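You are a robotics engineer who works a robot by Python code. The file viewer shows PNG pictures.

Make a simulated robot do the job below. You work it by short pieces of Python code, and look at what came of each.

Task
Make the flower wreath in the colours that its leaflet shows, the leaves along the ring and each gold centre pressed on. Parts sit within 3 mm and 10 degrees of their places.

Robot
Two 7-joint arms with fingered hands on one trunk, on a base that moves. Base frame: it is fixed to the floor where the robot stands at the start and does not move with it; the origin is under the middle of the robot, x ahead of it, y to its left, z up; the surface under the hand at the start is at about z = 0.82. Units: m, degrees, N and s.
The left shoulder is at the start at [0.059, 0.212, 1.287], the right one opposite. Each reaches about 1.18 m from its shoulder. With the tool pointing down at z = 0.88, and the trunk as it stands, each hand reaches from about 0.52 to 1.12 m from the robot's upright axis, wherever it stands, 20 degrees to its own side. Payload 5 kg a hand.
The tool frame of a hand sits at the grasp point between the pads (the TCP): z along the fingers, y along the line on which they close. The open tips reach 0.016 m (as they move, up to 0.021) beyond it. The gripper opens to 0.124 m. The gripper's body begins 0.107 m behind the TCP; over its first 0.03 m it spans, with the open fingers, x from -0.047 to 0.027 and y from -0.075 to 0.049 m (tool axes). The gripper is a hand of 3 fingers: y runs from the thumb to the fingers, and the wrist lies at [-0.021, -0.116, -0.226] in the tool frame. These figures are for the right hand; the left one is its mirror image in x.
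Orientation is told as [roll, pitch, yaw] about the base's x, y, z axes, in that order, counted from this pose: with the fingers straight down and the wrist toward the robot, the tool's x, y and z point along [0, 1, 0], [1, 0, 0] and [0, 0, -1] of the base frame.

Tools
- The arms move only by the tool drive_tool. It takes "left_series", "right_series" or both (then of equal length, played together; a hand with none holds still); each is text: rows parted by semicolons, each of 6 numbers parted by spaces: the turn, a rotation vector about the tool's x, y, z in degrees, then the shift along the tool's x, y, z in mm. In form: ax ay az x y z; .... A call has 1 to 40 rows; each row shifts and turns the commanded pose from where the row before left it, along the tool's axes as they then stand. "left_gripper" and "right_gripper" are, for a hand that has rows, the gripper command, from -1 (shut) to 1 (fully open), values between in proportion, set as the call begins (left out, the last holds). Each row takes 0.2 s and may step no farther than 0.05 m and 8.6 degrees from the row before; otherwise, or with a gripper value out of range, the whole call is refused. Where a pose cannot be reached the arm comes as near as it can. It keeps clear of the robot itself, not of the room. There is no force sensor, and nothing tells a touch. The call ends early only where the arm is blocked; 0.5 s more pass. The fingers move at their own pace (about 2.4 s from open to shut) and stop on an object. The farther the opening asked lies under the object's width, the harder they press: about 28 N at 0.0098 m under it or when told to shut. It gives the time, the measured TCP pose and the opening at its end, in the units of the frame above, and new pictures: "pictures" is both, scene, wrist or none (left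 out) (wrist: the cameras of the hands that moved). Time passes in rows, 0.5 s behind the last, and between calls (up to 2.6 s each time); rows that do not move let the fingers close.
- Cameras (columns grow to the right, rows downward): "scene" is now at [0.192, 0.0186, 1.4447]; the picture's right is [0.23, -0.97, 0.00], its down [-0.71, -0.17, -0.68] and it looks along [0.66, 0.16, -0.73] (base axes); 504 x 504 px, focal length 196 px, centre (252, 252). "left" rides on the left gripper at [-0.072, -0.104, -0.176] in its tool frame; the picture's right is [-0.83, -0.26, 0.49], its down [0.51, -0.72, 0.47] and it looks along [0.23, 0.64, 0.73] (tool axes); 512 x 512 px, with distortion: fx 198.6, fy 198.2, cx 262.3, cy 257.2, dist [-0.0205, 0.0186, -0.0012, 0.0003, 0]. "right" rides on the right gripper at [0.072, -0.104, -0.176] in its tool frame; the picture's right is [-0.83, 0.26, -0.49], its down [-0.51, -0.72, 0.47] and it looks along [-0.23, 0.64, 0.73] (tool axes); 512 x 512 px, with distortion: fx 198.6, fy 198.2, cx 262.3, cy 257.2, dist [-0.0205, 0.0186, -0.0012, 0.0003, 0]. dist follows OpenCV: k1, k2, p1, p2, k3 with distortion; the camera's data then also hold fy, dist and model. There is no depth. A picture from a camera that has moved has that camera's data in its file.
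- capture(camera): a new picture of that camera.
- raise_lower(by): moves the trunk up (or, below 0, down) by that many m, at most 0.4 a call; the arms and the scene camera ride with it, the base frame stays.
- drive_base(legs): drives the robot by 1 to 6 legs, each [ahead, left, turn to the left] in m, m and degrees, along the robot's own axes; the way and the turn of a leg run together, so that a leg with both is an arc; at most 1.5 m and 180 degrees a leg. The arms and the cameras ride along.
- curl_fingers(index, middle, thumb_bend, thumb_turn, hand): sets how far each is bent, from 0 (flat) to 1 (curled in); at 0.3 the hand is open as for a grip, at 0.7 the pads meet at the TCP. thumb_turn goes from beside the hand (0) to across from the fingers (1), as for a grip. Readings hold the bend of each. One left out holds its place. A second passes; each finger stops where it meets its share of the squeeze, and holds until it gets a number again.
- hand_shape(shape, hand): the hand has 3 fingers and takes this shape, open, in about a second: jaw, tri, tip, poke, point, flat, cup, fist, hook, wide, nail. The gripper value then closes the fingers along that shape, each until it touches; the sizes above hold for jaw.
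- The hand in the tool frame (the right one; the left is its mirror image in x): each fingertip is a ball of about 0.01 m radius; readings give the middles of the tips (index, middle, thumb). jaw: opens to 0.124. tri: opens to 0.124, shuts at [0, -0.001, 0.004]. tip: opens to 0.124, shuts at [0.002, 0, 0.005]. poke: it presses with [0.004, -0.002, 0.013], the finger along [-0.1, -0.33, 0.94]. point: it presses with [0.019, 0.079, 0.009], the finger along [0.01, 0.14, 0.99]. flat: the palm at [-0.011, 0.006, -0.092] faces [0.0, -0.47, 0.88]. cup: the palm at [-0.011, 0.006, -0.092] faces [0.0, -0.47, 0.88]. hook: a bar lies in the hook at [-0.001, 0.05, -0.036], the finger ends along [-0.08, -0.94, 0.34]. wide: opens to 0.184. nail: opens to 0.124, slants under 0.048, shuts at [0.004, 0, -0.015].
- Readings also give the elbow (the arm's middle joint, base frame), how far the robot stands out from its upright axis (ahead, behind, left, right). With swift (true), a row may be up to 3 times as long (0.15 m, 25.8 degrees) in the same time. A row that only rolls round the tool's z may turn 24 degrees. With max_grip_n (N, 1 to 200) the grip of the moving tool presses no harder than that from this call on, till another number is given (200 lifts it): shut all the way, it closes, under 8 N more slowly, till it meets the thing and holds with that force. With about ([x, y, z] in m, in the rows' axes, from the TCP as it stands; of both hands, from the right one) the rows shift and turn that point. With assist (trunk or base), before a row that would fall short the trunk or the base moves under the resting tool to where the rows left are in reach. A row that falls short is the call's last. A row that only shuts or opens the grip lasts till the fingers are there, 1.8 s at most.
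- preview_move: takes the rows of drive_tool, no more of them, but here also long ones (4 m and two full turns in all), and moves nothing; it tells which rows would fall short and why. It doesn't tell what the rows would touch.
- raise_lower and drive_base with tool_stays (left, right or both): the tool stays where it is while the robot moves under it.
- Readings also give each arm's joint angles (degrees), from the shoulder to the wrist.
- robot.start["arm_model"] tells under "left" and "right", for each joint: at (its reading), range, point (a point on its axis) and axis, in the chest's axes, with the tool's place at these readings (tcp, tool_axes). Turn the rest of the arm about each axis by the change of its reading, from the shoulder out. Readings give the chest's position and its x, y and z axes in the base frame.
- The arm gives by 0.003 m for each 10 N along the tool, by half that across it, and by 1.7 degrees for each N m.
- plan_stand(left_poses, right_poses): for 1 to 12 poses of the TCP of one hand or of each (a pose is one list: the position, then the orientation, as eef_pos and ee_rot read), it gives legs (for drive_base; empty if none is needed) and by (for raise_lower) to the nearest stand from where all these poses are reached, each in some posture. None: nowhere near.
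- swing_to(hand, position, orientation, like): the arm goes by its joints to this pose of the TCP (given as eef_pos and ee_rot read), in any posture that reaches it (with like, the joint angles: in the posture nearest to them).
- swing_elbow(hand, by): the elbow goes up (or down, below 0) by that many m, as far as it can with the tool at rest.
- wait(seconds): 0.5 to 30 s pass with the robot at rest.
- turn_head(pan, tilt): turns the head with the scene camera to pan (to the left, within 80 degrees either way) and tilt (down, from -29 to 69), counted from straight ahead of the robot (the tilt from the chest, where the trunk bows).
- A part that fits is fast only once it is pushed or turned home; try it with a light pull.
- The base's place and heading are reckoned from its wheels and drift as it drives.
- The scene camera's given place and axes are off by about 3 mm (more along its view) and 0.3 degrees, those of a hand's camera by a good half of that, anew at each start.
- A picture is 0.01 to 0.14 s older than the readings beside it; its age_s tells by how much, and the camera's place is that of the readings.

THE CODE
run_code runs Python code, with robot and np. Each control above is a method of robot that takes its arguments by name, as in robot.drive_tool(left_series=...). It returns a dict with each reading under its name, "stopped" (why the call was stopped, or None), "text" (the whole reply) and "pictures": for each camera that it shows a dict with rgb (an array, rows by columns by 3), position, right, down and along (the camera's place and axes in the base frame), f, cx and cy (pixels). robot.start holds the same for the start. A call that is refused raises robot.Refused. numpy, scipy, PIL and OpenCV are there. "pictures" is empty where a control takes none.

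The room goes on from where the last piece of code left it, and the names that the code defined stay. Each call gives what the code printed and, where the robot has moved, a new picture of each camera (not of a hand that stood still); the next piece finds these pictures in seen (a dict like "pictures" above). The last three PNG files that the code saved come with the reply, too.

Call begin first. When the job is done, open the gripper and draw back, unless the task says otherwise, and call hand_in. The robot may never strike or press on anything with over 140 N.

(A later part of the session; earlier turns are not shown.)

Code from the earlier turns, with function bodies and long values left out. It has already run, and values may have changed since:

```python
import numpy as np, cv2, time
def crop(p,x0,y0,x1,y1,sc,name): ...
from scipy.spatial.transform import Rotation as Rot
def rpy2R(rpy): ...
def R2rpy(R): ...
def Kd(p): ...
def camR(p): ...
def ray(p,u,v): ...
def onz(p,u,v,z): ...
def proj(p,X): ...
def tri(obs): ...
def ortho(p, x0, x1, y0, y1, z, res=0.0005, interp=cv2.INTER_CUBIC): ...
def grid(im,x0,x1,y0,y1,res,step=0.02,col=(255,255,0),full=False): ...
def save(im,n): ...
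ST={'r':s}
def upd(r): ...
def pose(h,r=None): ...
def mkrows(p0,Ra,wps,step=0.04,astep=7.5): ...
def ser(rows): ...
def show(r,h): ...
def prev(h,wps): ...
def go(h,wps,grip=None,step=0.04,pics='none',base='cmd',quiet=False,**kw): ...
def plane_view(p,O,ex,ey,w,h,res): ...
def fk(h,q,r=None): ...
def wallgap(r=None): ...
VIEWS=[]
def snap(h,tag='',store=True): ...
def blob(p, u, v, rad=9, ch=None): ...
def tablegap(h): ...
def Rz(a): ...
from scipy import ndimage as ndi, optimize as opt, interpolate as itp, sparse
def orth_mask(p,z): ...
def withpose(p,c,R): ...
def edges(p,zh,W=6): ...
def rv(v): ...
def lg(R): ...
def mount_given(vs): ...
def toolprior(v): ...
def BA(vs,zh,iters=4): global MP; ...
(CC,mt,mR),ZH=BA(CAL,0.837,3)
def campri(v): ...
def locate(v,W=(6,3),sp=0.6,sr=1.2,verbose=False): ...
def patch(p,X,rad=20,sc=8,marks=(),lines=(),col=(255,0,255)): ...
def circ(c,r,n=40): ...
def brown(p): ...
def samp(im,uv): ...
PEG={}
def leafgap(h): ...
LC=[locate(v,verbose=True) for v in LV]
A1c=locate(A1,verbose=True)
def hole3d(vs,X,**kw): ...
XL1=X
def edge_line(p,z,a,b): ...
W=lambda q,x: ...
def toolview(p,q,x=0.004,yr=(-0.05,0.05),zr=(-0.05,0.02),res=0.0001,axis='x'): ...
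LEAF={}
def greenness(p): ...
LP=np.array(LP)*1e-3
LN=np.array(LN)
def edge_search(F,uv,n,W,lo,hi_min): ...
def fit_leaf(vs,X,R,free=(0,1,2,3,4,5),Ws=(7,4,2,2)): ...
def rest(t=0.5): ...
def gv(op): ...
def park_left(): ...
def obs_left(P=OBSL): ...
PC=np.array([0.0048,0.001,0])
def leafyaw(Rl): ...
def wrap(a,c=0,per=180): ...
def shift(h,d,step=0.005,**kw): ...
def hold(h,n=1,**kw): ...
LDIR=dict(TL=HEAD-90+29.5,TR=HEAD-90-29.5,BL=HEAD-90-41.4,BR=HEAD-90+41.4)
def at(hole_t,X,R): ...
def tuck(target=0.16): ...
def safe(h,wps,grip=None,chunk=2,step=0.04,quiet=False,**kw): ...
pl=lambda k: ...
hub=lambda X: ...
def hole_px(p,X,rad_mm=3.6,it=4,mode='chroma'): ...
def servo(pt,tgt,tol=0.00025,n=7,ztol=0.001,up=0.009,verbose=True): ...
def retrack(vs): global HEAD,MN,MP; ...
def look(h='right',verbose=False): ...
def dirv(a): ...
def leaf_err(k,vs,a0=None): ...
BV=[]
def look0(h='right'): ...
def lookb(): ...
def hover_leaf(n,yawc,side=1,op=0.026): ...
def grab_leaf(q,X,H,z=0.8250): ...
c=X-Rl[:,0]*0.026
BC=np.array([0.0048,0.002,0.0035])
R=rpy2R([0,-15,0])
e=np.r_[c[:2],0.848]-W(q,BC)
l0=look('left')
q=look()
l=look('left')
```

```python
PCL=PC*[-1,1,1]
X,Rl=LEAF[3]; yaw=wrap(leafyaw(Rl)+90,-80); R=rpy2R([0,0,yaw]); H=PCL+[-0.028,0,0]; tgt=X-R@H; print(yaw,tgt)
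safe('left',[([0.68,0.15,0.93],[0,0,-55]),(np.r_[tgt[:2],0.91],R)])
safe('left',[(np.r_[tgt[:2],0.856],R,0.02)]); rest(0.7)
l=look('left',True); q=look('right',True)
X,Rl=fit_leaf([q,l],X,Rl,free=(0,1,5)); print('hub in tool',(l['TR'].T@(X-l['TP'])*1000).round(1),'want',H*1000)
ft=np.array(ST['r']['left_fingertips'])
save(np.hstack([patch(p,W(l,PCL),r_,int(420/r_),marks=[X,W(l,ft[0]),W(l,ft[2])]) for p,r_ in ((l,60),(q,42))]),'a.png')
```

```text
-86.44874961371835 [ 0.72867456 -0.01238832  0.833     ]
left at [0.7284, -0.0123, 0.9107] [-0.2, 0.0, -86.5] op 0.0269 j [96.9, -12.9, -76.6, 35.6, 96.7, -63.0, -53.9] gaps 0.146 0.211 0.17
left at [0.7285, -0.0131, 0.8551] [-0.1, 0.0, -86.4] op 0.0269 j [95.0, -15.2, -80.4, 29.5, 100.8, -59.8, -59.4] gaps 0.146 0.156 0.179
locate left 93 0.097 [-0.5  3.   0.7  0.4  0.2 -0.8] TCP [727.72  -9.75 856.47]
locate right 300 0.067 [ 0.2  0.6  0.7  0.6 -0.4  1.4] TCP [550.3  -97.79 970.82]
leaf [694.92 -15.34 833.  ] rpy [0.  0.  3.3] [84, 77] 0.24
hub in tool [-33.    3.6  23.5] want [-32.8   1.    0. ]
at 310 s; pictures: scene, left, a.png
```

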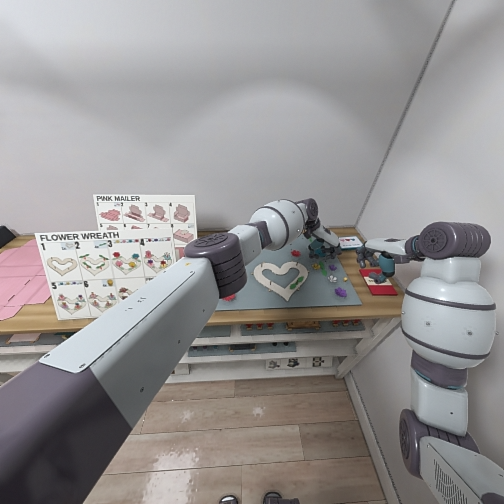

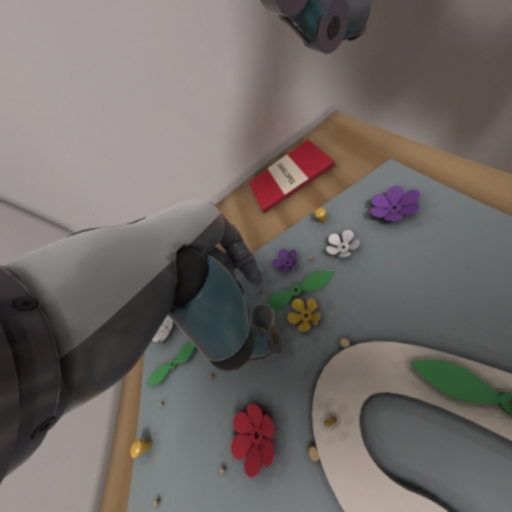

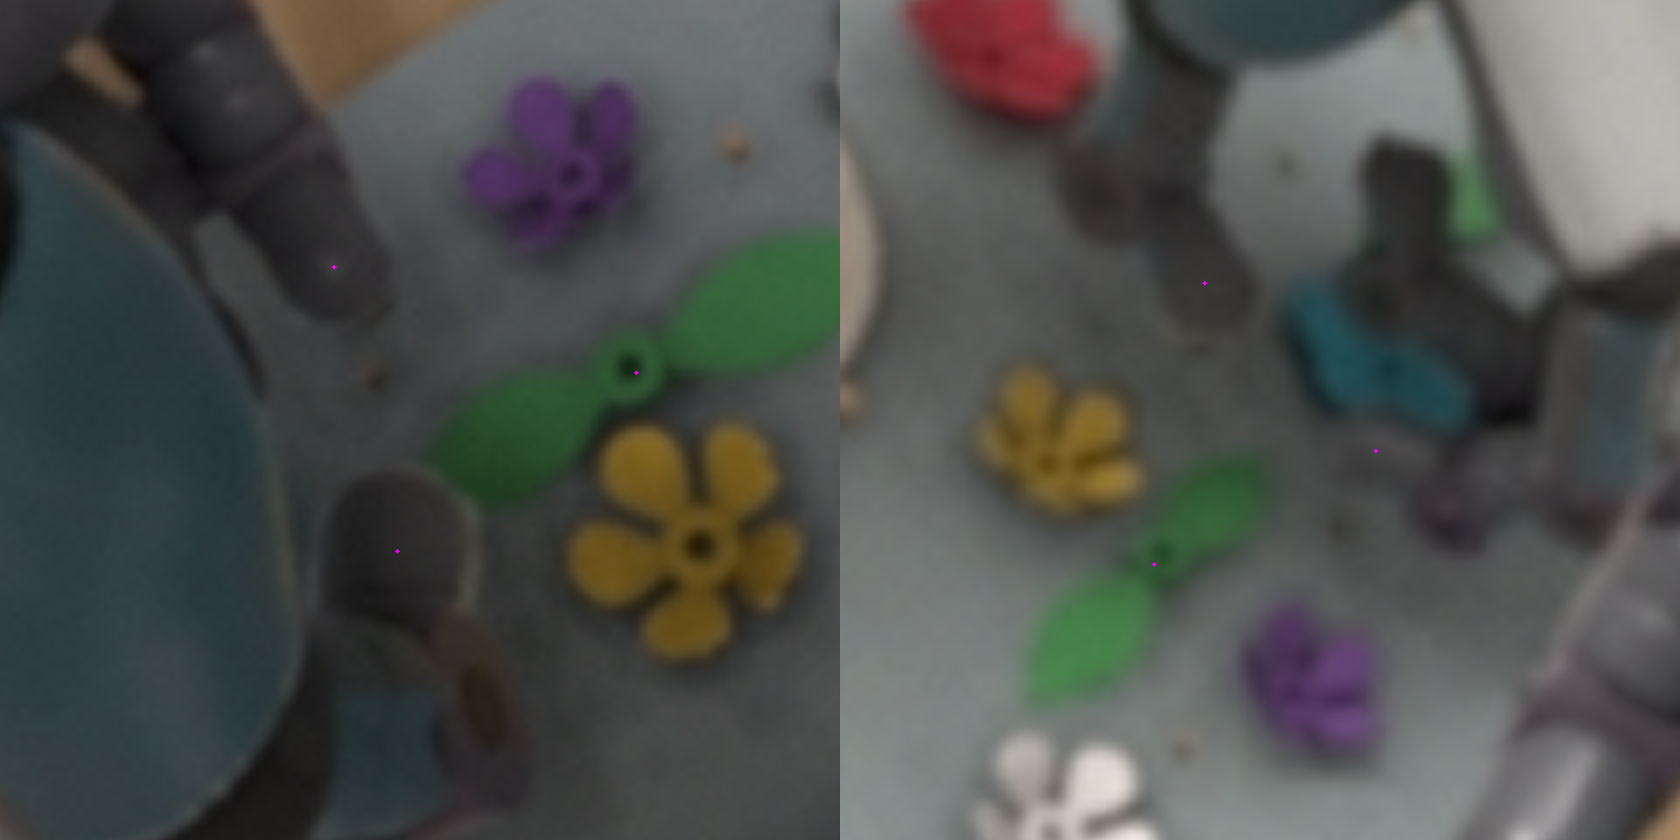

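```python
Xh,res=hole3d([q,l],X,mode='lum'); print(Xh,res)
X=np.r_[Xh[:2],0.833]; H=PCL+[-0.027,0,0]
d=X-W(l,H); shift('left',[d[0],d[1],0.845-l['TP'][2]],0.005); shift('left',[0,0,-0.013],0.003); rest()
l=look('left',True); print('hub in tool',(l['TR'].T@(X-l['TP'])*1000).round(1)); la=l
z=l['TP'][2]
for i in range(5):
    shift('left',[0,0,-0.002]); rest(); l=look('left'); print((l['TP']*1000).round(2),ST['r']['left_fingertips'][0],ST['r']['left_fingertips'][2])
    if l['TP'][2]<0.8258 or z-l['TP'][2]<0.001: break
    z=l['TP'][2]
q=look()
save(np.hstack([patch(la,W(la,PCL),50,6),patch(l,W(l,PCL),50,6,marks=[W(l,PCL+[0,0,-0.006])]),patch(q,W(l,PCL),30,10)]),'a.png')
```

```text
[ 0.69518438 -0.01520957  0.83634358] [[-0.16, 0.02], [-0.28, -0.13]]
locate left 76 0.149 [-0.3  2.9  0.8  0.1  0.2 -0.8] TCP [727.81 -10.98 831.47]
  !! fit left 76 0.15 [-0.3  2.9  0.8  0.1  0.2 -0.8]
hub in tool [-32.8   2.2  -1.5]
[726.93 -10.92 829.86] [-0.0045, 0.0231, -0.0144] [-0.0028, -0.0242, -0.017]
[726.92 -10.75 828.09] [-0.0045, 0.0231, -0.0144] [-0.0028, -0.0242, -0.017]
  !! fit left 64 0.16 [-1.3  2.5  1.1  0.1  0.2 -0.2]
[727.01 -10.78 825.83] [-0.0045, 0.0231, -0.0144] [-0.0028, -0.0242, -0.017]
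[727.06 -11.24 824.33] [-0.0039, 0.0229, -0.0149] [-0.0028, -0.0242, -0.017]
at 317 s; pictures: scene, left, a.png
```

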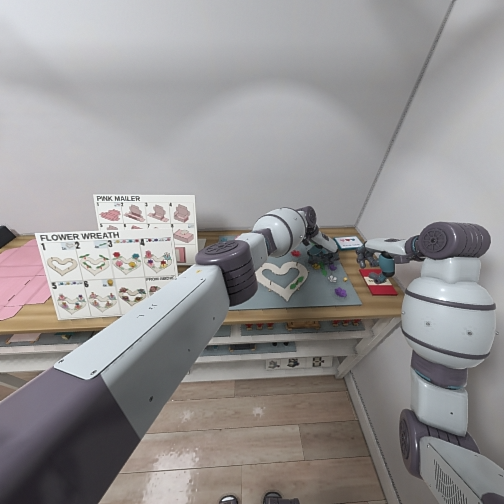

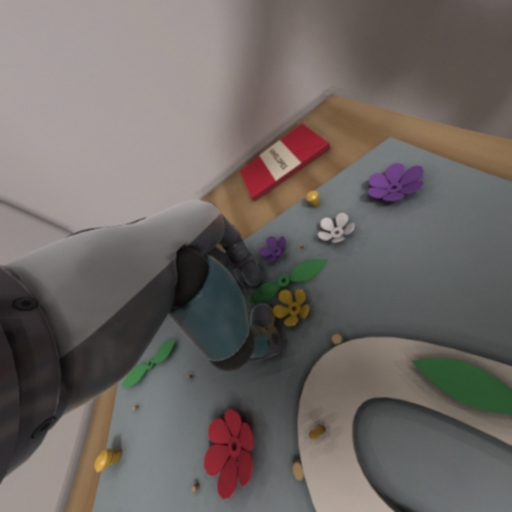

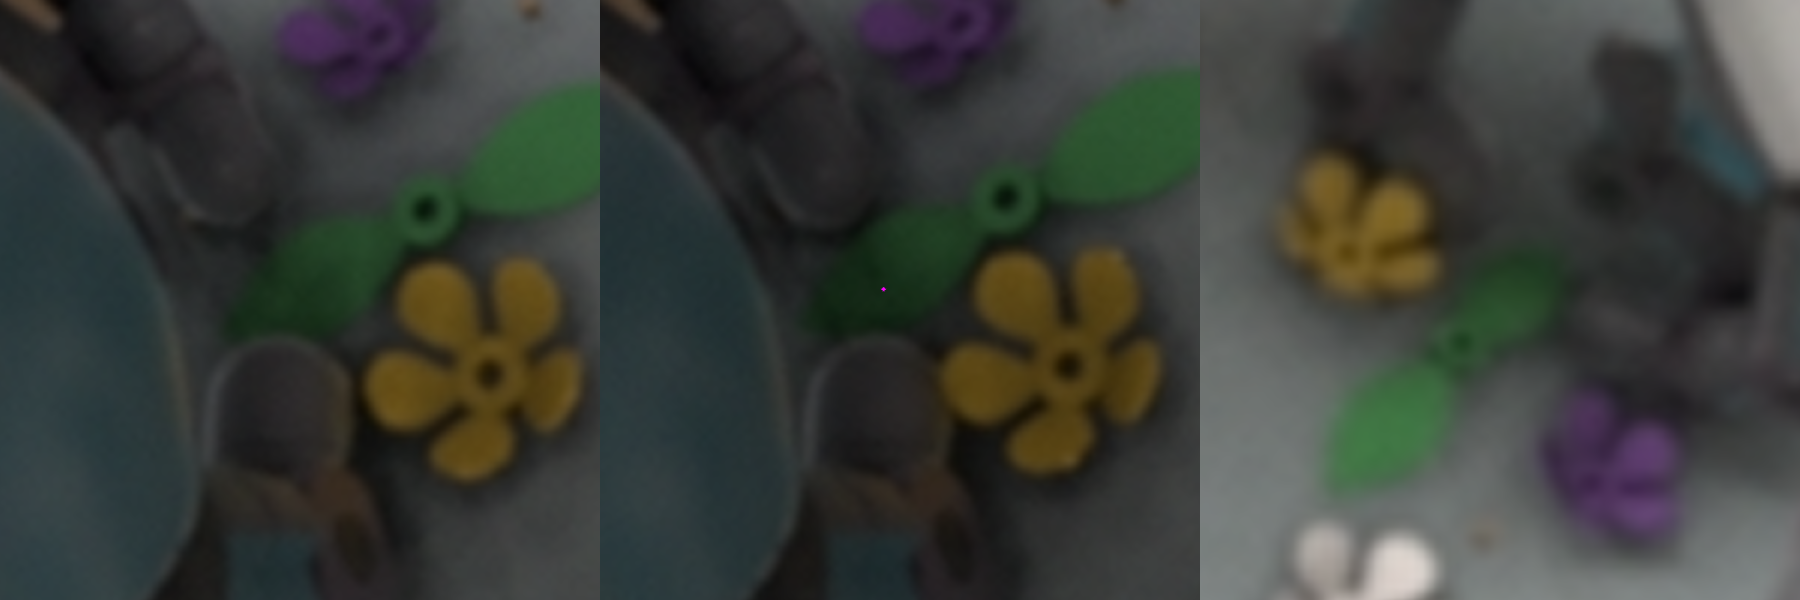

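```python
hold('left',1,left_gripper=gv(0.008),max_grip_n=4); rest(1.5); print(ST['r']['left_fingertips'],ST['r']['left_opening'])
la=look('left')
shift('left',[0.001,-0.002,0.008],0.004); rest(); lb=look('left'); print(ST['r']['left_opening'])
shift('left',[0,0,0.024],0.008); rest(); l=look('left'); print(ST['r']['left_fingertips'],ST['r']['left_opening'])
save(np.hstack([patch(p,W(p,PCL+[-0.02,0,0]),55,6) for p in (la,lb,l)]),'a.png')
```

```text
[[-0.006, 0.0127, -0.015], [0.0129, -0.0032, -0.0658], [-0.0041, -0.0177, -0.0171]] 0.0094
  !! fit left 67 0.18 [-0.8  3.5  1.3  0.2  0.3 -0.8]
  !! fit left 76 0.16 [-1.1  2.7  1.5  0.3  0.3 -0.4]
0.0073
[[-0.006, 0.0132, -0.0137], [0.0132, -0.0049, -0.0574], [-0.003, -0.0151, -0.0166]] 0.0071
at 323 s; pictures: scene, left, a.png
```

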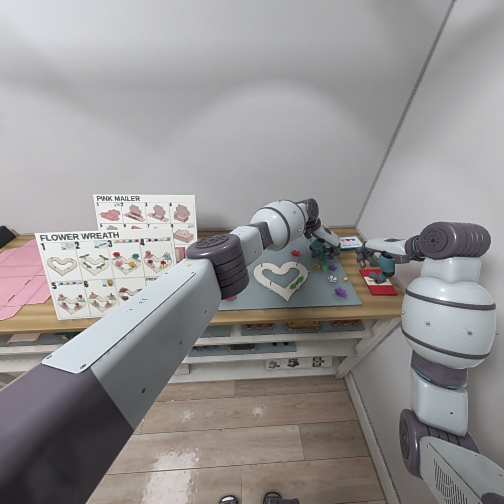

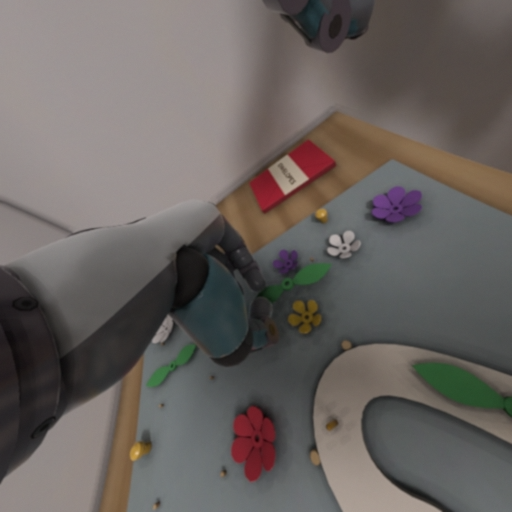

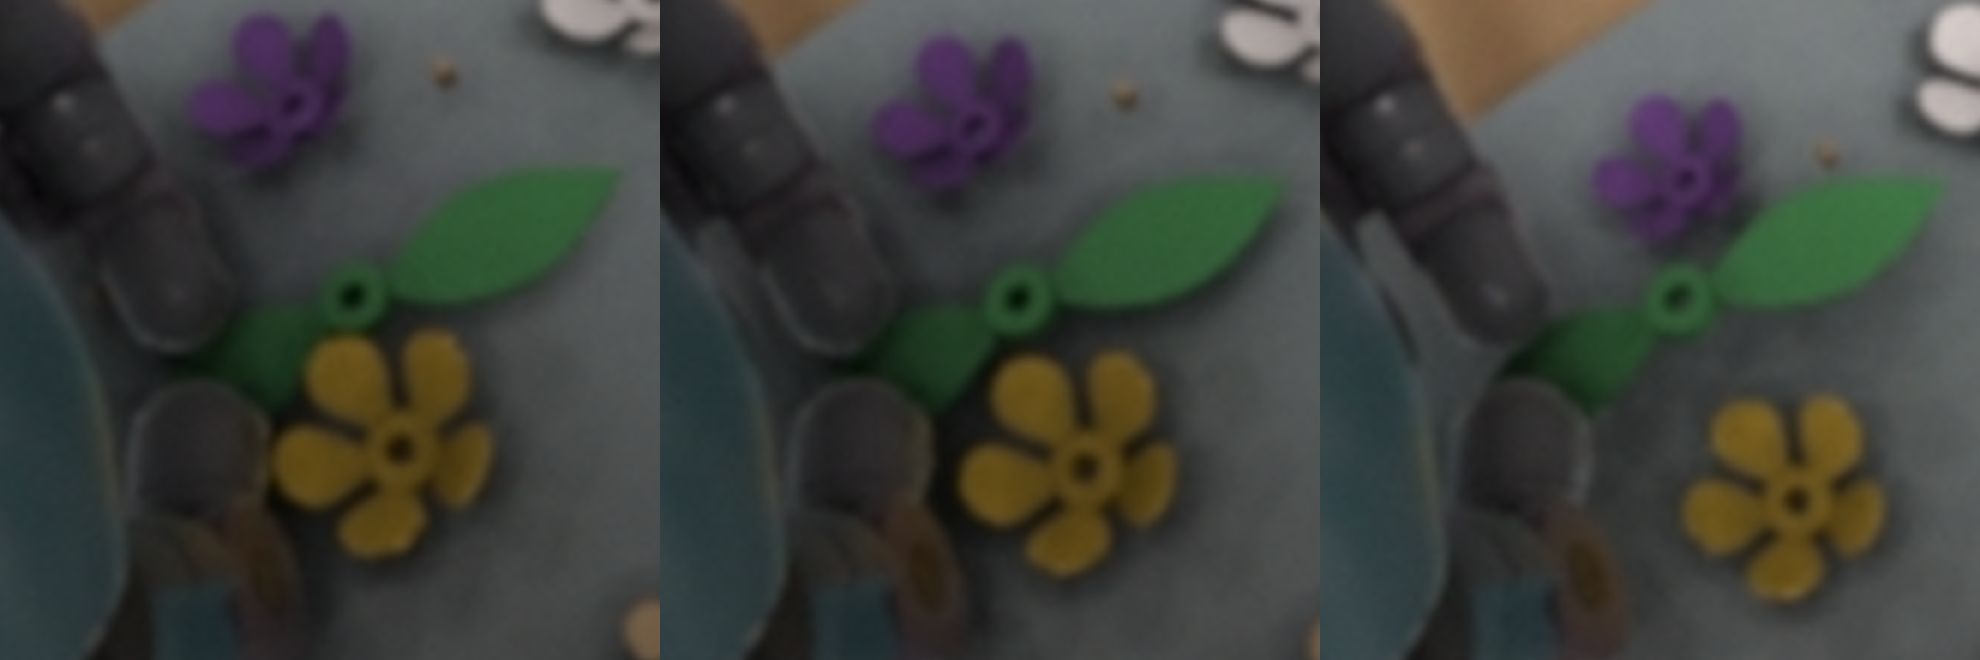

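```python
k='BL'; ht=np.array([-0.035,0.0,-0.004]); R=rpy2R([0,0,wrap(LDIR[k]+90)])
shift('left',[0,0,0.045],0.015)
safe('left',[(at(ht,PEG[k]+[0,0,0.07],R),R,0.03)])
safe('left',[(at(ht,PEG[k]+[0,0,0.040],R),R,0.015)])
safe('right',[([0.64,0.02,0.95],[0,0,30]),([0.66,0.07,0.905],[0,0,35])]); rest(0.7)
l=look('left',True); q=look('right',True)
Xh,res=hole3d([q,l],W(l,ht),mode='green'); print(Xh,res,(l['TR'].T@(Xh-l['TP'])*1000).round(2))
X,Rl=fit_leaf([q,l],Xh,Rz(LDIR[k])); print(LDIR[k])
save(np.hstack([patch(p,Xh,50,9,marks=[Xh,*(X+LP@Rl.T)],lines=pl(k)) for p in (l,q)]),'a.png')
```

```text
left at [0.6048, 0.2413, 0.9018] [-0.2, -0.1, -33.0] op 0.0071 j [99.1, 30.9, -92.3, 103.8, 51.9, -54.2, 43.2] gaps 0.146 0.203 0.077
left at [0.6047, 0.2408, 0.872] [0.0, 0.1, -33.0] op 0.0071 j [97.1, 30.1, -93.5, 102.5, 49.3, -52.9, 43.8] gaps 0.146 0.172 0.067
right at [0.6602, 0.0702, 0.9039] [-0.2, 0.3, 35.0] op 0.0266 j [47.0, 18.2, -1.6, 104.7, 33.6, -92.6, -16.2] gaps 0.184 0.103 0.395
locate left 221 0.049 [ 0.1  1.3  1.1  0.1 -0.3  0.7] TCP [604.02 241.26 872.07]
locate right 264 0.052 [ 0.2  0.3  0.   0.4 -0.3  1. ] TCP [661.02  71.31 904.79]
[0.59385386 0.21330452 0.86903234] [[-1.26, 1.14], [-1.7, -0.4]] [-29.     6.68   2.93]
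leaf [585.27 214.21 876.8 ] rpy [  -0.     9.2 -120.9] [10, 44] 0.07
-123.10933246385842
at 336 s; pictures: scene, right, left, a.png
```

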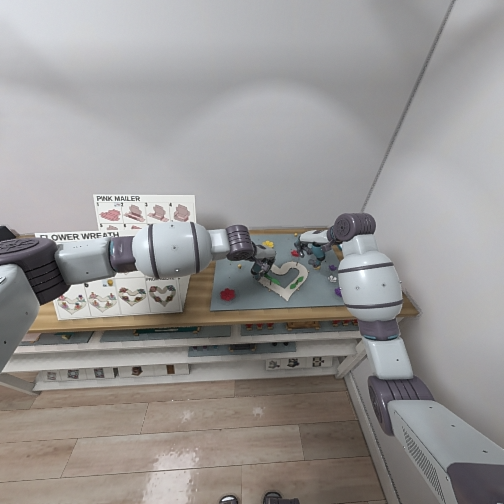

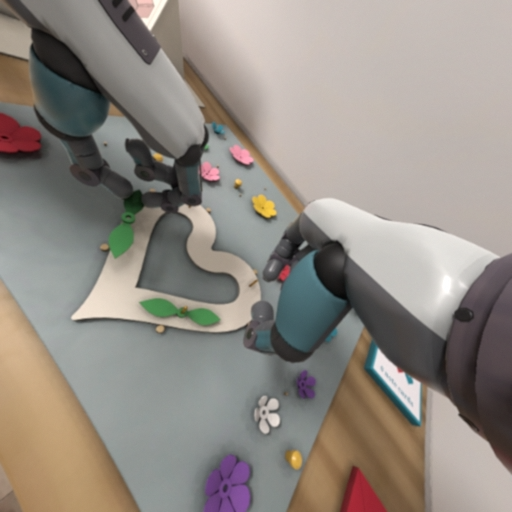

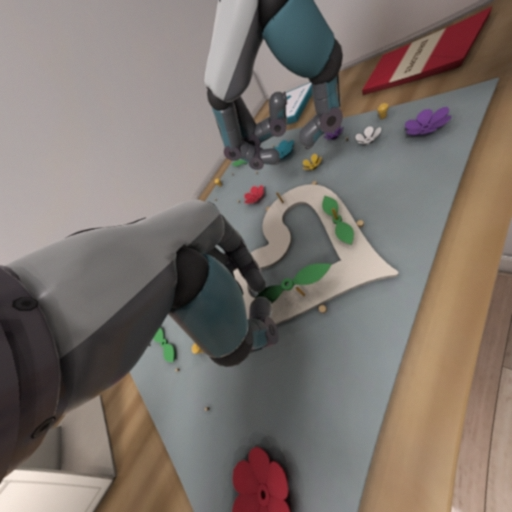

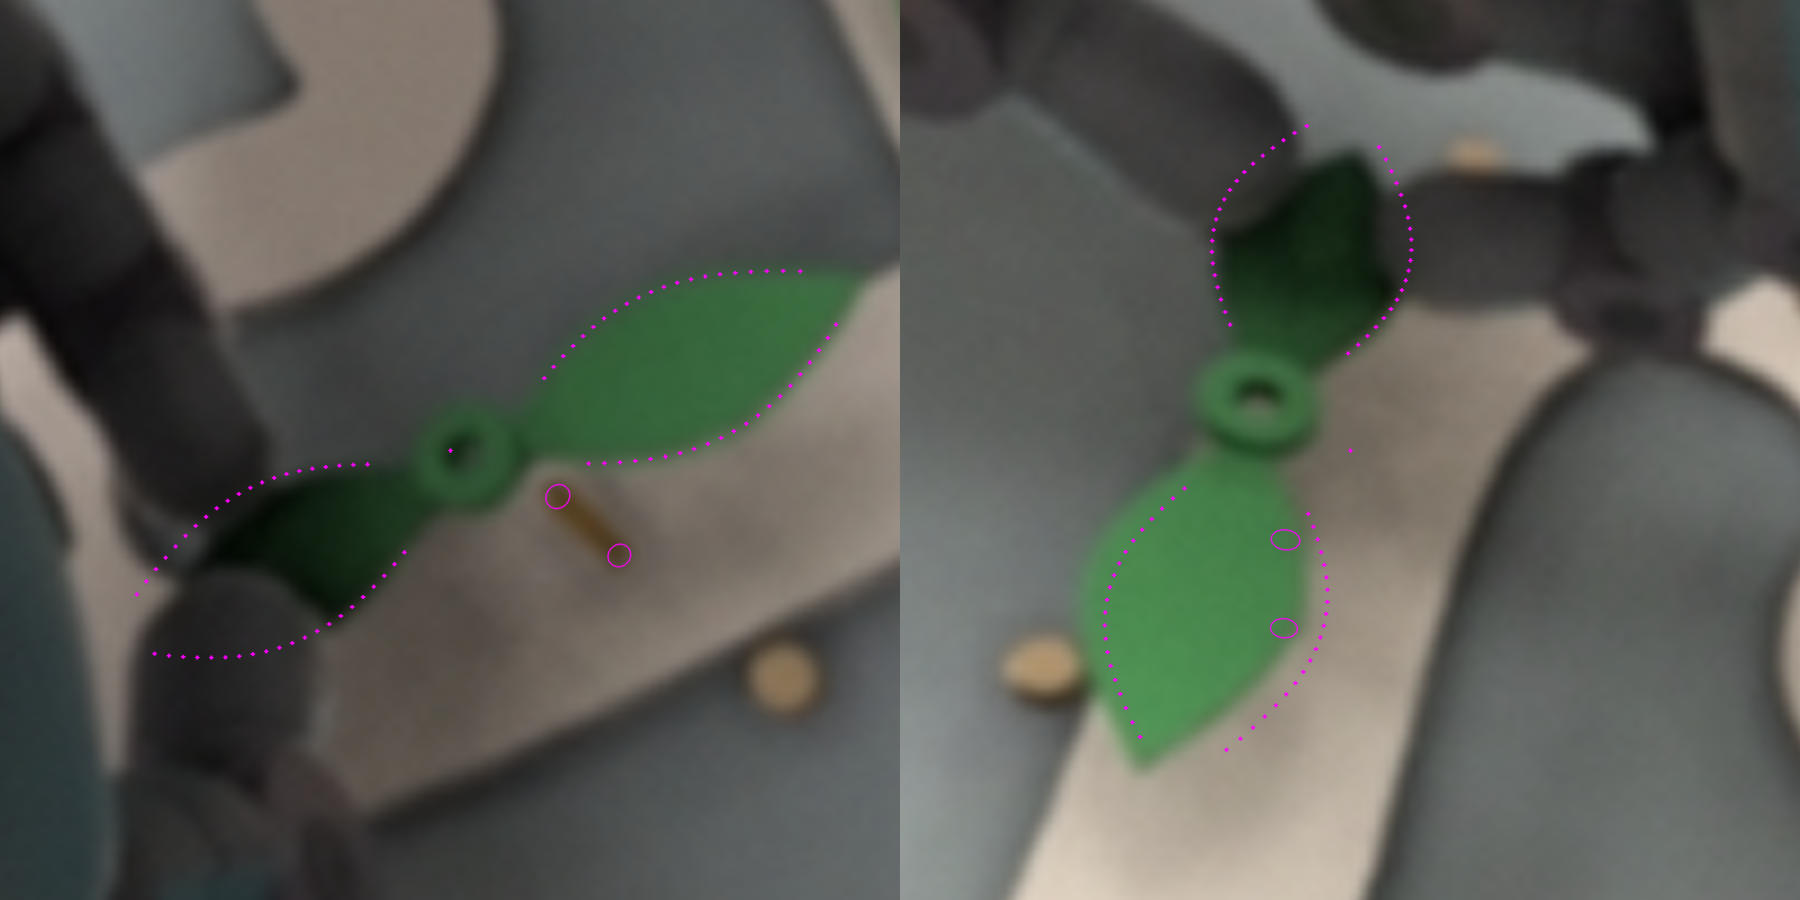

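```python
def feat(p,mode):
    im=p['rgb'].astype(np.float32)
    return (im.max(2)-im.min(2)) if mode=='chroma' else im.mean(2) if mode=='lum' else greenness(p)
def find_hole(p,X,mode,Wd=10):
    F=feat(p,mode); uv=proj(p,X)[0]; J=np.array([proj(p,np.array(X)+[0.001,0,0])[0]-uv,proj(p,np.array(X)+[0,0.001,0])[0]-uv]).T
    a=np.linspace(0,2*np.pi,12,endpoint=False); ring=np.c_[np.cos(a),np.sin(a)]@J.T
    g=np.arange(-Wd,Wd+.01,0.5); U,V=np.meshgrid(uv[0]+g,uv[1]+g)
    S=lambda d:cv2.remap(F,(U+d[0]).astype(np.float32),(V+d[1]).astype(np.float32),cv2.INTER_LINEAR)
    out=np.sort([S(d*4.0) for d in ring],0)[:4].mean(0); inn=np.mean([S(d*1.0) for d in ring[::2]],0)
    sc=out-inn; j=np.unravel_index(sc.argmax(),sc.shape); return np.array([U[j],V[j]])
def hole2(vs,X,mode,Wd=10):
    X1,_=tri([(p,*find_hole(p,X,mode,Wd)) for p in vs]); return hole3d(vs,X1,mode=mode)
Xh,res=hole2([q,l],W(l,ht),'green'); ht=l['TR'].T@(Xh-l['TP']); print(Xh,res,(ht*1000).round(2))
X,Rl=fit_leaf([q,l],Xh,Rz(LDIR[k]),free=(3,4,5)); print(LDIR[k])
save(np.hstack([patch(p,Xh,40,11,marks=[*(X+LP@Rl.T)],lines=pl(k)+[circ(Xh,0.0024),circ(Xh,0.0058)]) for p in (l,q)]),'a.png')
```

```text
[0.58435751 0.21422628 0.88081696] [[0.08, -0.08], [0.11, 0.02]] [-33.35  -1.82  -8.85]
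leaf [584.36 214.23 880.82] rpy [  -1.3   10.3 -123.6] [47, 42] 0.32
-123.10933246385842
at 336 s; pictures: a.png
```

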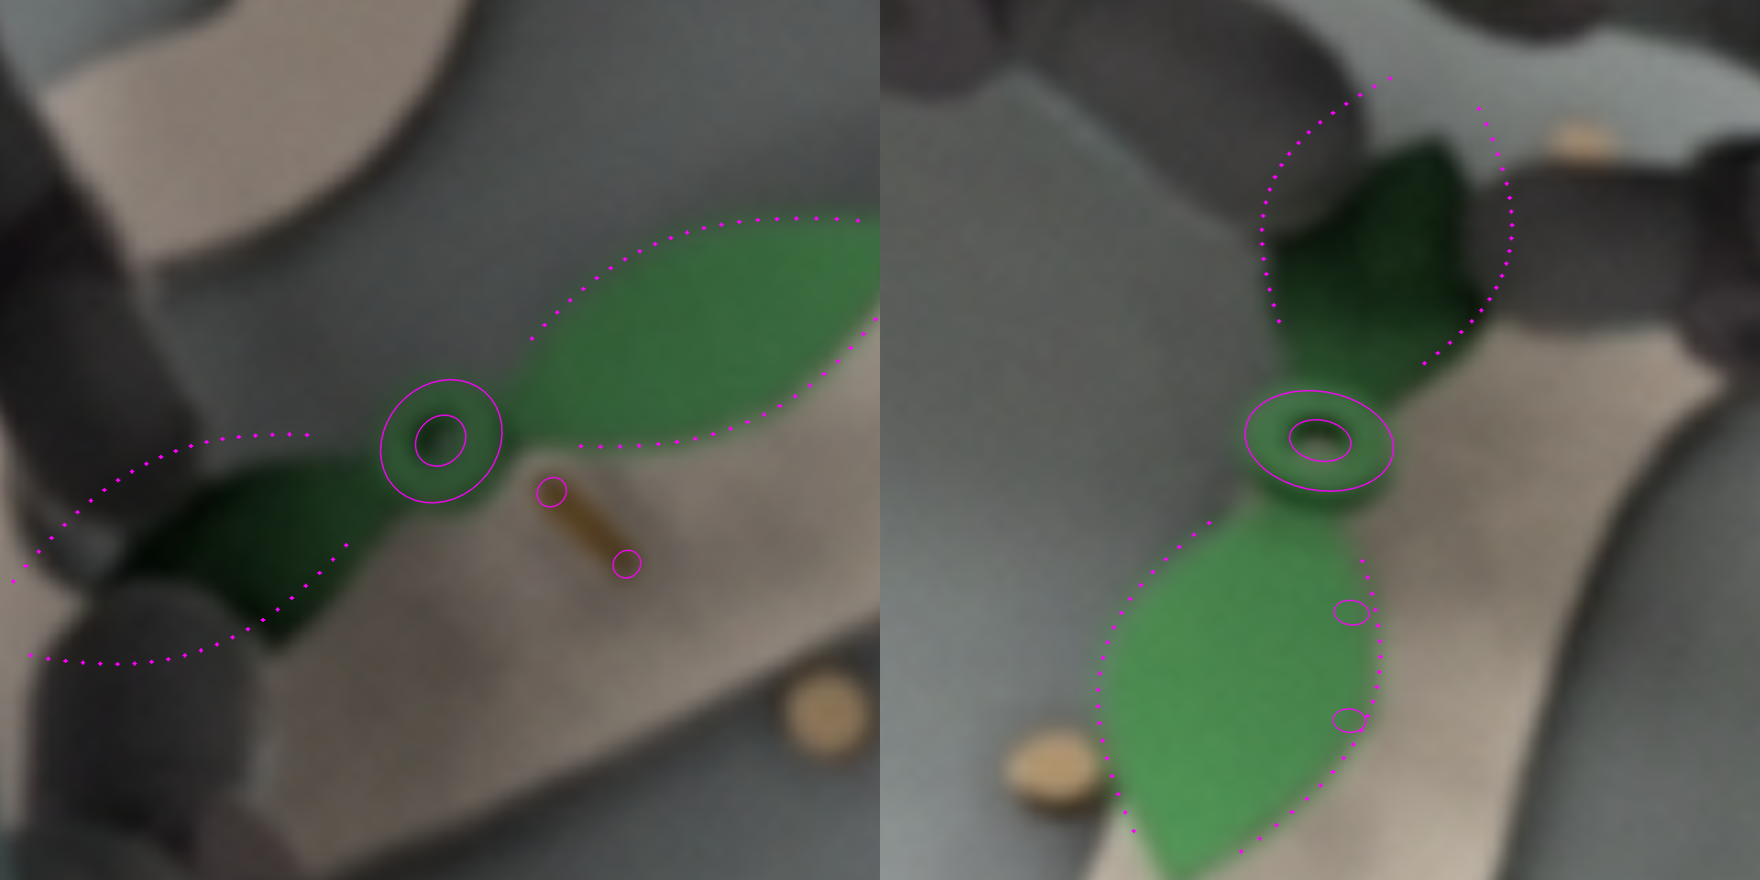

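```python
LP0=LP.copy()
def leafmodel(slope,z0):
    P=LP0.copy(); P[:,2]=z0*1e-3+(np.abs(P[:,0])-0.025)*np.tan(np.radians(slope)); return P
def fit_slope(vs,Xh,yaw,s0):
    global LP
    x=np.array([s0,0.0,yaw,0.,0.]); Fs=[greenness(p) for p in vs]
    for Wd in (5,3,2):
        mk=lambda x:(leafmodel(x[0],x[1]),Rot.from_euler('xyz',[x[3],x[4],x[2]],degrees=True).as_matrix())
        P0,R=mk(x); E=[]
        for p,F in zip(vs,Fs):
            P=Xh+P0@R.T; N=LN@R.T; Tn=np.cross(R[:,2],N); uv=proj(p,P); t=proj(p,P+1e-3*Tn)-uv; t/=np.linalg.norm(t,axis=1)[:,None]
            n=np.c_[t[:,1],-t[:,0]]; n*=np.sign(((proj(p,P+1e-3*N)-uv)*n).sum(1))[:,None]; E.append(edge_search(F,uv,n,Wd,0.4,0.15))
        def f(x):
            P0,R=mk(x); return np.concatenate([((proj(p,Xh+P0[e[:,0].astype(int)]@R.T)-e[:,1:3])*e[:,3:5]).sum(1) for p,e in zip(vs,E) if len(e)])
        x=opt.least_squares(f,x,loss='cauchy',f_scale=0.5).x
    print('slope %.1f  mid-blade over hole %.1f mm  yaw %.1f roll %.1f pitch %.1f'%tuple(x),[len(e) for e in E],round(np.median(np.abs(f(x))),2))
print('L1 at the start'); fit_slope([LC[4],LC[3],A1c,CC[6]],XL1,-47,0)
print('L2'); fit_slope([LC[0],LC[3],A1c,CC[0]],np.array([0.7461,0.3853,0.8331]),3,0)
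print('L3 at the start'); X3,res=hole3d(BV[:3],[0.8705,0.095,0.833],mode='lum'); print(X3); fit_slope(BV[:3],X3,-65,0)
print('L4'); X4,res=hole3d(BV[:3],[0.8863,0.006,0.833],mode='lum'); print(X4); fit_slope(BV[:3],X4,15,0)
print('placed BR'); fit_slope([q,l],PEG['BR']+[0,0,0.003],LDIR['BR'],0)
print('held'); fit_slope([q,l],Xh,LDIR['BL'],-8)
```

```text
L1 at the start
slope 4.0  mid-blade over hole 0.6 mm  yaw -47.3 roll -0.5 pitch -0.7 [84, 84, 56, 84] 0.09
L2
slope 4.2  mid-blade over hole 0.5 mm  yaw 2.6 roll -0.0 pitch 0.7 [53, 84, 84, 84] 0.14
L3 at the start
[0.87077164 0.09564218 0.83194147]
slope 3.9  mid-blade over hole 0.1 mm  yaw -65.2 roll -1.2 pitch 0.3 [50, 84, 84] 0.15
L4
[0.88306032 0.00745154 0.83767947]
slope 2.5  mid-blade over hole 0.4 mm  yaw 14.3 roll 4.7 pitch 1.2 [0, 72, 84] 0.31
placed BR
slope 3.5  mid-blade over hole 0.0 mm  yaw -41.0 roll -7.6 pitch 0.2 [84, 84] 0.18
held
slope -6.8  mid-blade over hole -4.5 mm  yaw -123.4 roll -1.2 pitch 0.3 [73, 62] 0.35
at 336 s; pictures: none, as the robot has not moved
```

```python
idx=[i for i,v in enumerate(VIEWS) if v['h']=='right' and np.linalg.norm(v['tp']-[0.701,-0.06,0.969])<0.004][0]
for i in range(idx,len(VIEWS)): print(i,VIEWS[i]['h'],VIEWS[i]['tp'].round(3),end=' | ')
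iL=[i for i,v in enumerate(VIEWS) if v['h']=='left' and np.linalg.norm(v['tp']-[0.7285,-0.013,0.855])<0.004][0]
vs=[locate(VIEWS[i]) for i in (idx,idx+1,idx+2,idx+3,iL,iL+1)]
X3,res=hole3d(vs,[0.696,-0.0155,0.834],mode='green'); print('\n',X3,res)
fit_slope(vs,X3,3.5,0)
vs0=[LC[4],LC[3],A1c,CC[6]]; print(hole3d(vs0,XL1,mode='green'))
```

```text
88 right [ 0.701 -0.06   0.97 ] | 89 left [0.639 0.281 0.899] | 90 right [ 0.672 -0.021  0.874] | 91 left [0.639 0.281 0.899] | 92 right [ 0.667 -0.021  0.873] | 93 right [ 0.668 -0.023  0.851] | 94 right [ 0.667 -0.024  0.85 ] | 95 right [ 0.667 -0.024  0.85 ] | 96 right [ 0.668 -0.022  0.848] | 97 right [ 0.668 -0.022  0.848] | 98 right [ 0.668 -0.023  0.848] | 99 right [ 0.668 -0.023  0.848] | 100 right [ 0.668 -0.023  0.847] | 101 right [ 0.668 -0.023  0.847] | 102 right [ 0.668 -0.023  0.845] | 103 right [ 0.668 -0.023  0.845] | 104 right [ 0.668 -0.023  0.845] | 105 right [ 0.668 -0.023  0.845] | 106 right [ 0.668 -0.023  0.844] | 107 left [0.639 0.281 0.9  ] | 108 right [ 0.64  -0.013  0.844] | 109 left [0.639 0.281 0.9  ] | 110 right [ 0.639 -0.014  0.856] | 111 right [ 0.67  -0.023  0.857] | 112 right [ 0.671 -0.022  0.843] | 113 left [0.638 0.281 0.9  ] | 114 right [ 0.661 -0.02   0.843] | 115 left [0.638 0.281 0.9  ] | 116 left [ 0.728 -0.012  0.856] | 117 right [ 0.551 -0.099  0.97 ] | 118 left [ 0.728 -0.014  0.831] | 119 left [ 0.728 -0.014  0.829] | 120 left [ 0.726 -0.013  0.827] | 121 left [ 0.728 -0.013  0.824] | 122 left [ 0.728 -0.014  0.823] | 123 right [ 0.551 -0.099  0.97 ] | 124 left [ 0.728 -0.014  0.822] | 125 left [ 0.729 -0.015  0.831] | 126 left [ 0.728 -0.015  0.856] | 127 left [0.604 0.24  0.871] | 128 right [0.66  0.071 0.904] | 
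 [ 0.70239473 -0.02866949  0.81609173] [[-1.39, -0.1], [-1.23, -1.64], [-2.78, 1.18], [-1.22, -1.69], [-2.94, -1.42], [-1.58, 2.22]]
slope -3.3  mid-blade over hole 4.9 mm  yaw 3.6 roll -7.8 pitch -0.4 [0, 76, 0, 77, 5, 0] 0.16
(array([0.61433653, 0.34331562, 0.84639492]), [[2.58, -0.09], [-0.45, -0.07], [-0.48, -3.64], [-0.6, 0.55]])
at 336 s; pictures: none, as the robot has not moved
```

```python
vs=[locate(VIEWS[i]) for i in (88,89,91,116,117)]
X3,res=hole3d(vs,[0.696,-0.0155,0.834],mode='lum'); print(X3,res)
fit_slope(vs,X3,3.5,0)
fit_slope(vs[:3],X3,3.5,0)
save(np.hstack([patch(locate(VIEWS[i]),X3,45,10) for i in (91,90)]),'a.png')
```

```text
[ 0.69552685 -0.01521719  0.8361027 ] [[-0.07, 0.1], [0.09, -0.03], [0.09, -0.01], [-0.48, 0.07], [-0.11, 0.0]]
slope -4.3  mid-blade over hole -4.2 mm  yaw 3.3 roll -4.6 pitch 0.2 [84, 77, 79, 78, 84] 0.16
slope -4.4  mid-blade over hole -4.2 mm  yaw 3.0 roll -4.2 pitch 0.2 [84, 77, 79] 0.13
at 336 s; pictures: a.png
```

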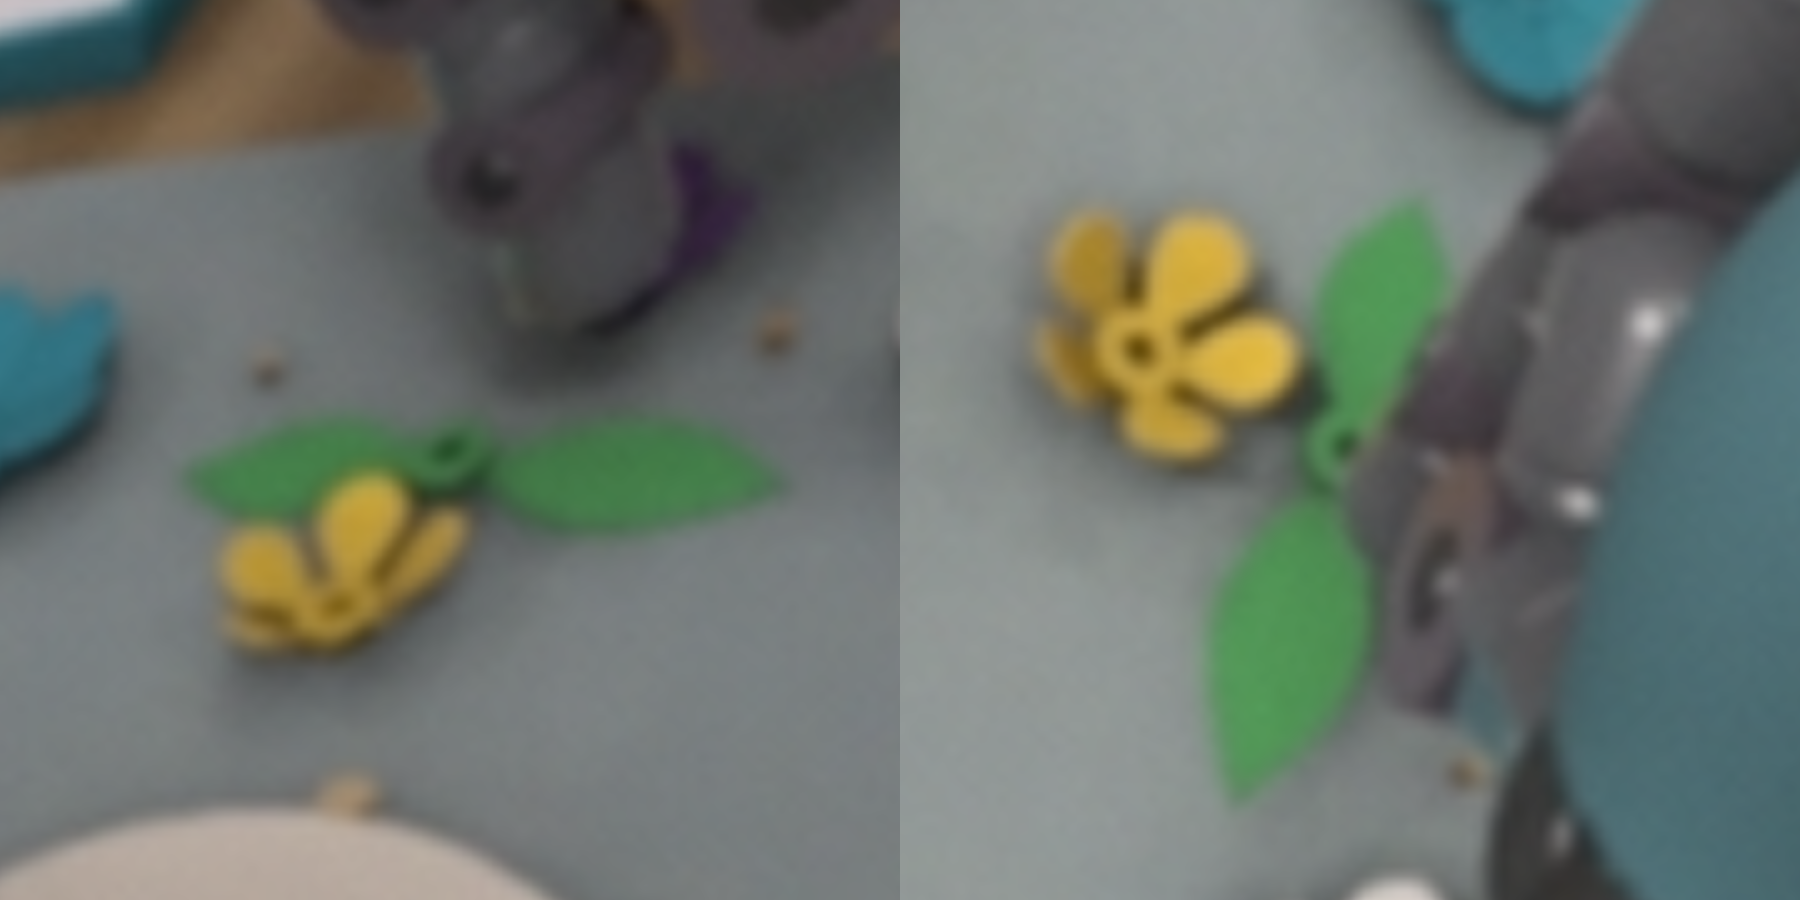

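```python
HL=np.array([0.62,0.15,0.97]); RL=rpy2R([-90,0,0]); RR=rpy2R([90,0,0])
safe('right',[([0.62,0.0,0.98],[0,0,10])])
safe('left',[([0.61,0.24,0.97],[0,0,-10],0.03)])
prev('left',[([0.62,0.20,0.99],[-45,0,0]),(HL,RL)])
prev('right',[([0.62,0.03,1.03],[45,0,0]),([0.62,0.08,1.03],RR),([0.62,0.16,1.03],RR)])
print(ST['r']['left_elbow'],ST['r']['right_elbow'])
```

```text
right at [0.6181, -0.0014, 0.9789] [-0.1, 0.1, 9.8] op 0.0266 j [45.6, 18.9, 4.8, 117.6, 21.6, -103.4, 2.7] gaps 0.175 0.147 0.452
left at [0.6099, 0.2409, 0.9686] [0.1, -0.1, -9.7] op 0.0071 j [101.8, 27.7, -88.1, 107.7, 45.8, -74.3, 68.0] gaps 0.175 0.271 0.12
every row is in reach
left fingertips at the last pose, as now bent (base frame): [[0.632, 0.164, 0.977], [0.614, 0.208, 0.958], [0.603, 0.166, 0.974]]
every row is in reach
right fingertips at the last pose, as now bent (base frame): [[0.644, 0.147, 1.037], [0.617, 0.106, 1.018], [0.597, 0.145, 1.034]]
[0.3381, 0.6884, 1.2035] [0.2069, -0.1016, 0.8871]
at 340 s; pictures: scene, right, left
```

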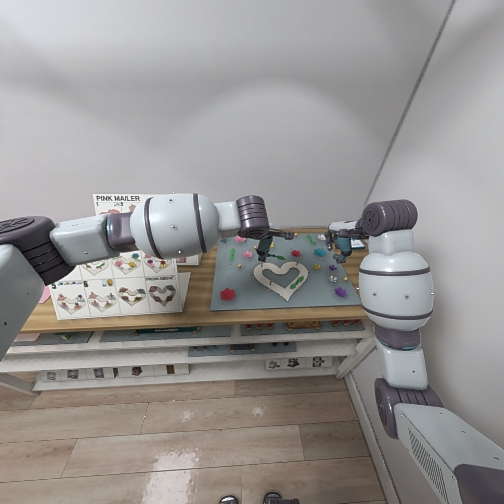

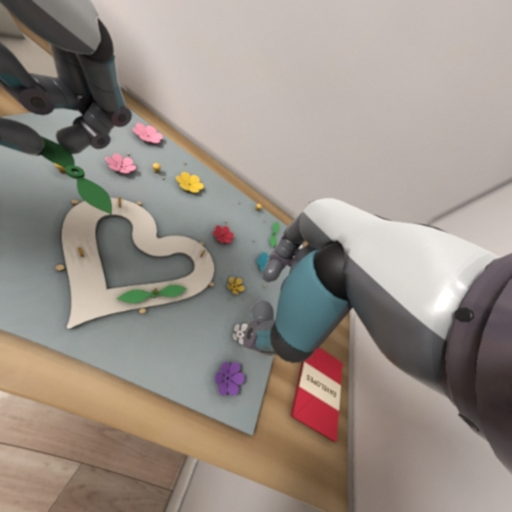

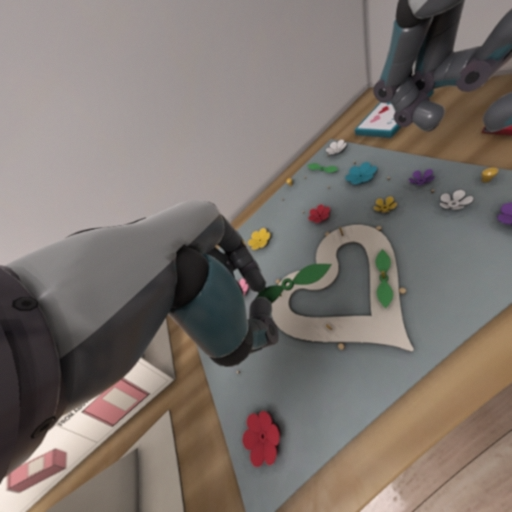

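```python
HL=np.array([0.58,0.135,0.97])
safe('left',[([0.58,0.17,0.98],[-30,0,0],0.02),([0.58,0.15,0.975],[-60,0,0],0.02),(HL,RL,0.02)])
rest(); l=look0('left')
blade_l=np.array([-0.0583,-0.002,-0.0045]); Xb=W(l,blade_l); print('blade',Xb)
GR=PC+[0,0,-0.008]
tR=Xb-RR@GR
safe('right',[([0.59,0.02,1.02],[30,0,0],0.03),([0.58,0.05,1.03],[60,0,0],0.03),(tR+[0,-0.06,0],RR,0.03)]); rest(0.7)
q=look0('right'); l=look0('left')
mk=lambda:[W(l,ht),W(l,blade_l),W(q,GR)]
save(np.hstack([patch(p,W(l,blade_l),80,5,marks=mk()) for p in (q,l)]),'a.png')
```

```text
left at [0.5793, 0.1362, 0.9703] [-89.9, 0.1, 0.2] op 0.0068 j [61.2, 31.0, -65.6, 101.4, 39.6, -1.4, 97.5] gaps 0.176 0.025 0.034
blade [0.57715526 0.14032179 1.02831758]
right at [0.5744, 0.0895, 1.0237] [89.6, -0.2, -0.2] op 0.0266 j [27.6, 9.4, 21.2, 111.1, 84.5, -67.6, 31.3] gaps 0.24 0.075 0.396
at 353 s; pictures: scene, right, left, a.png
```

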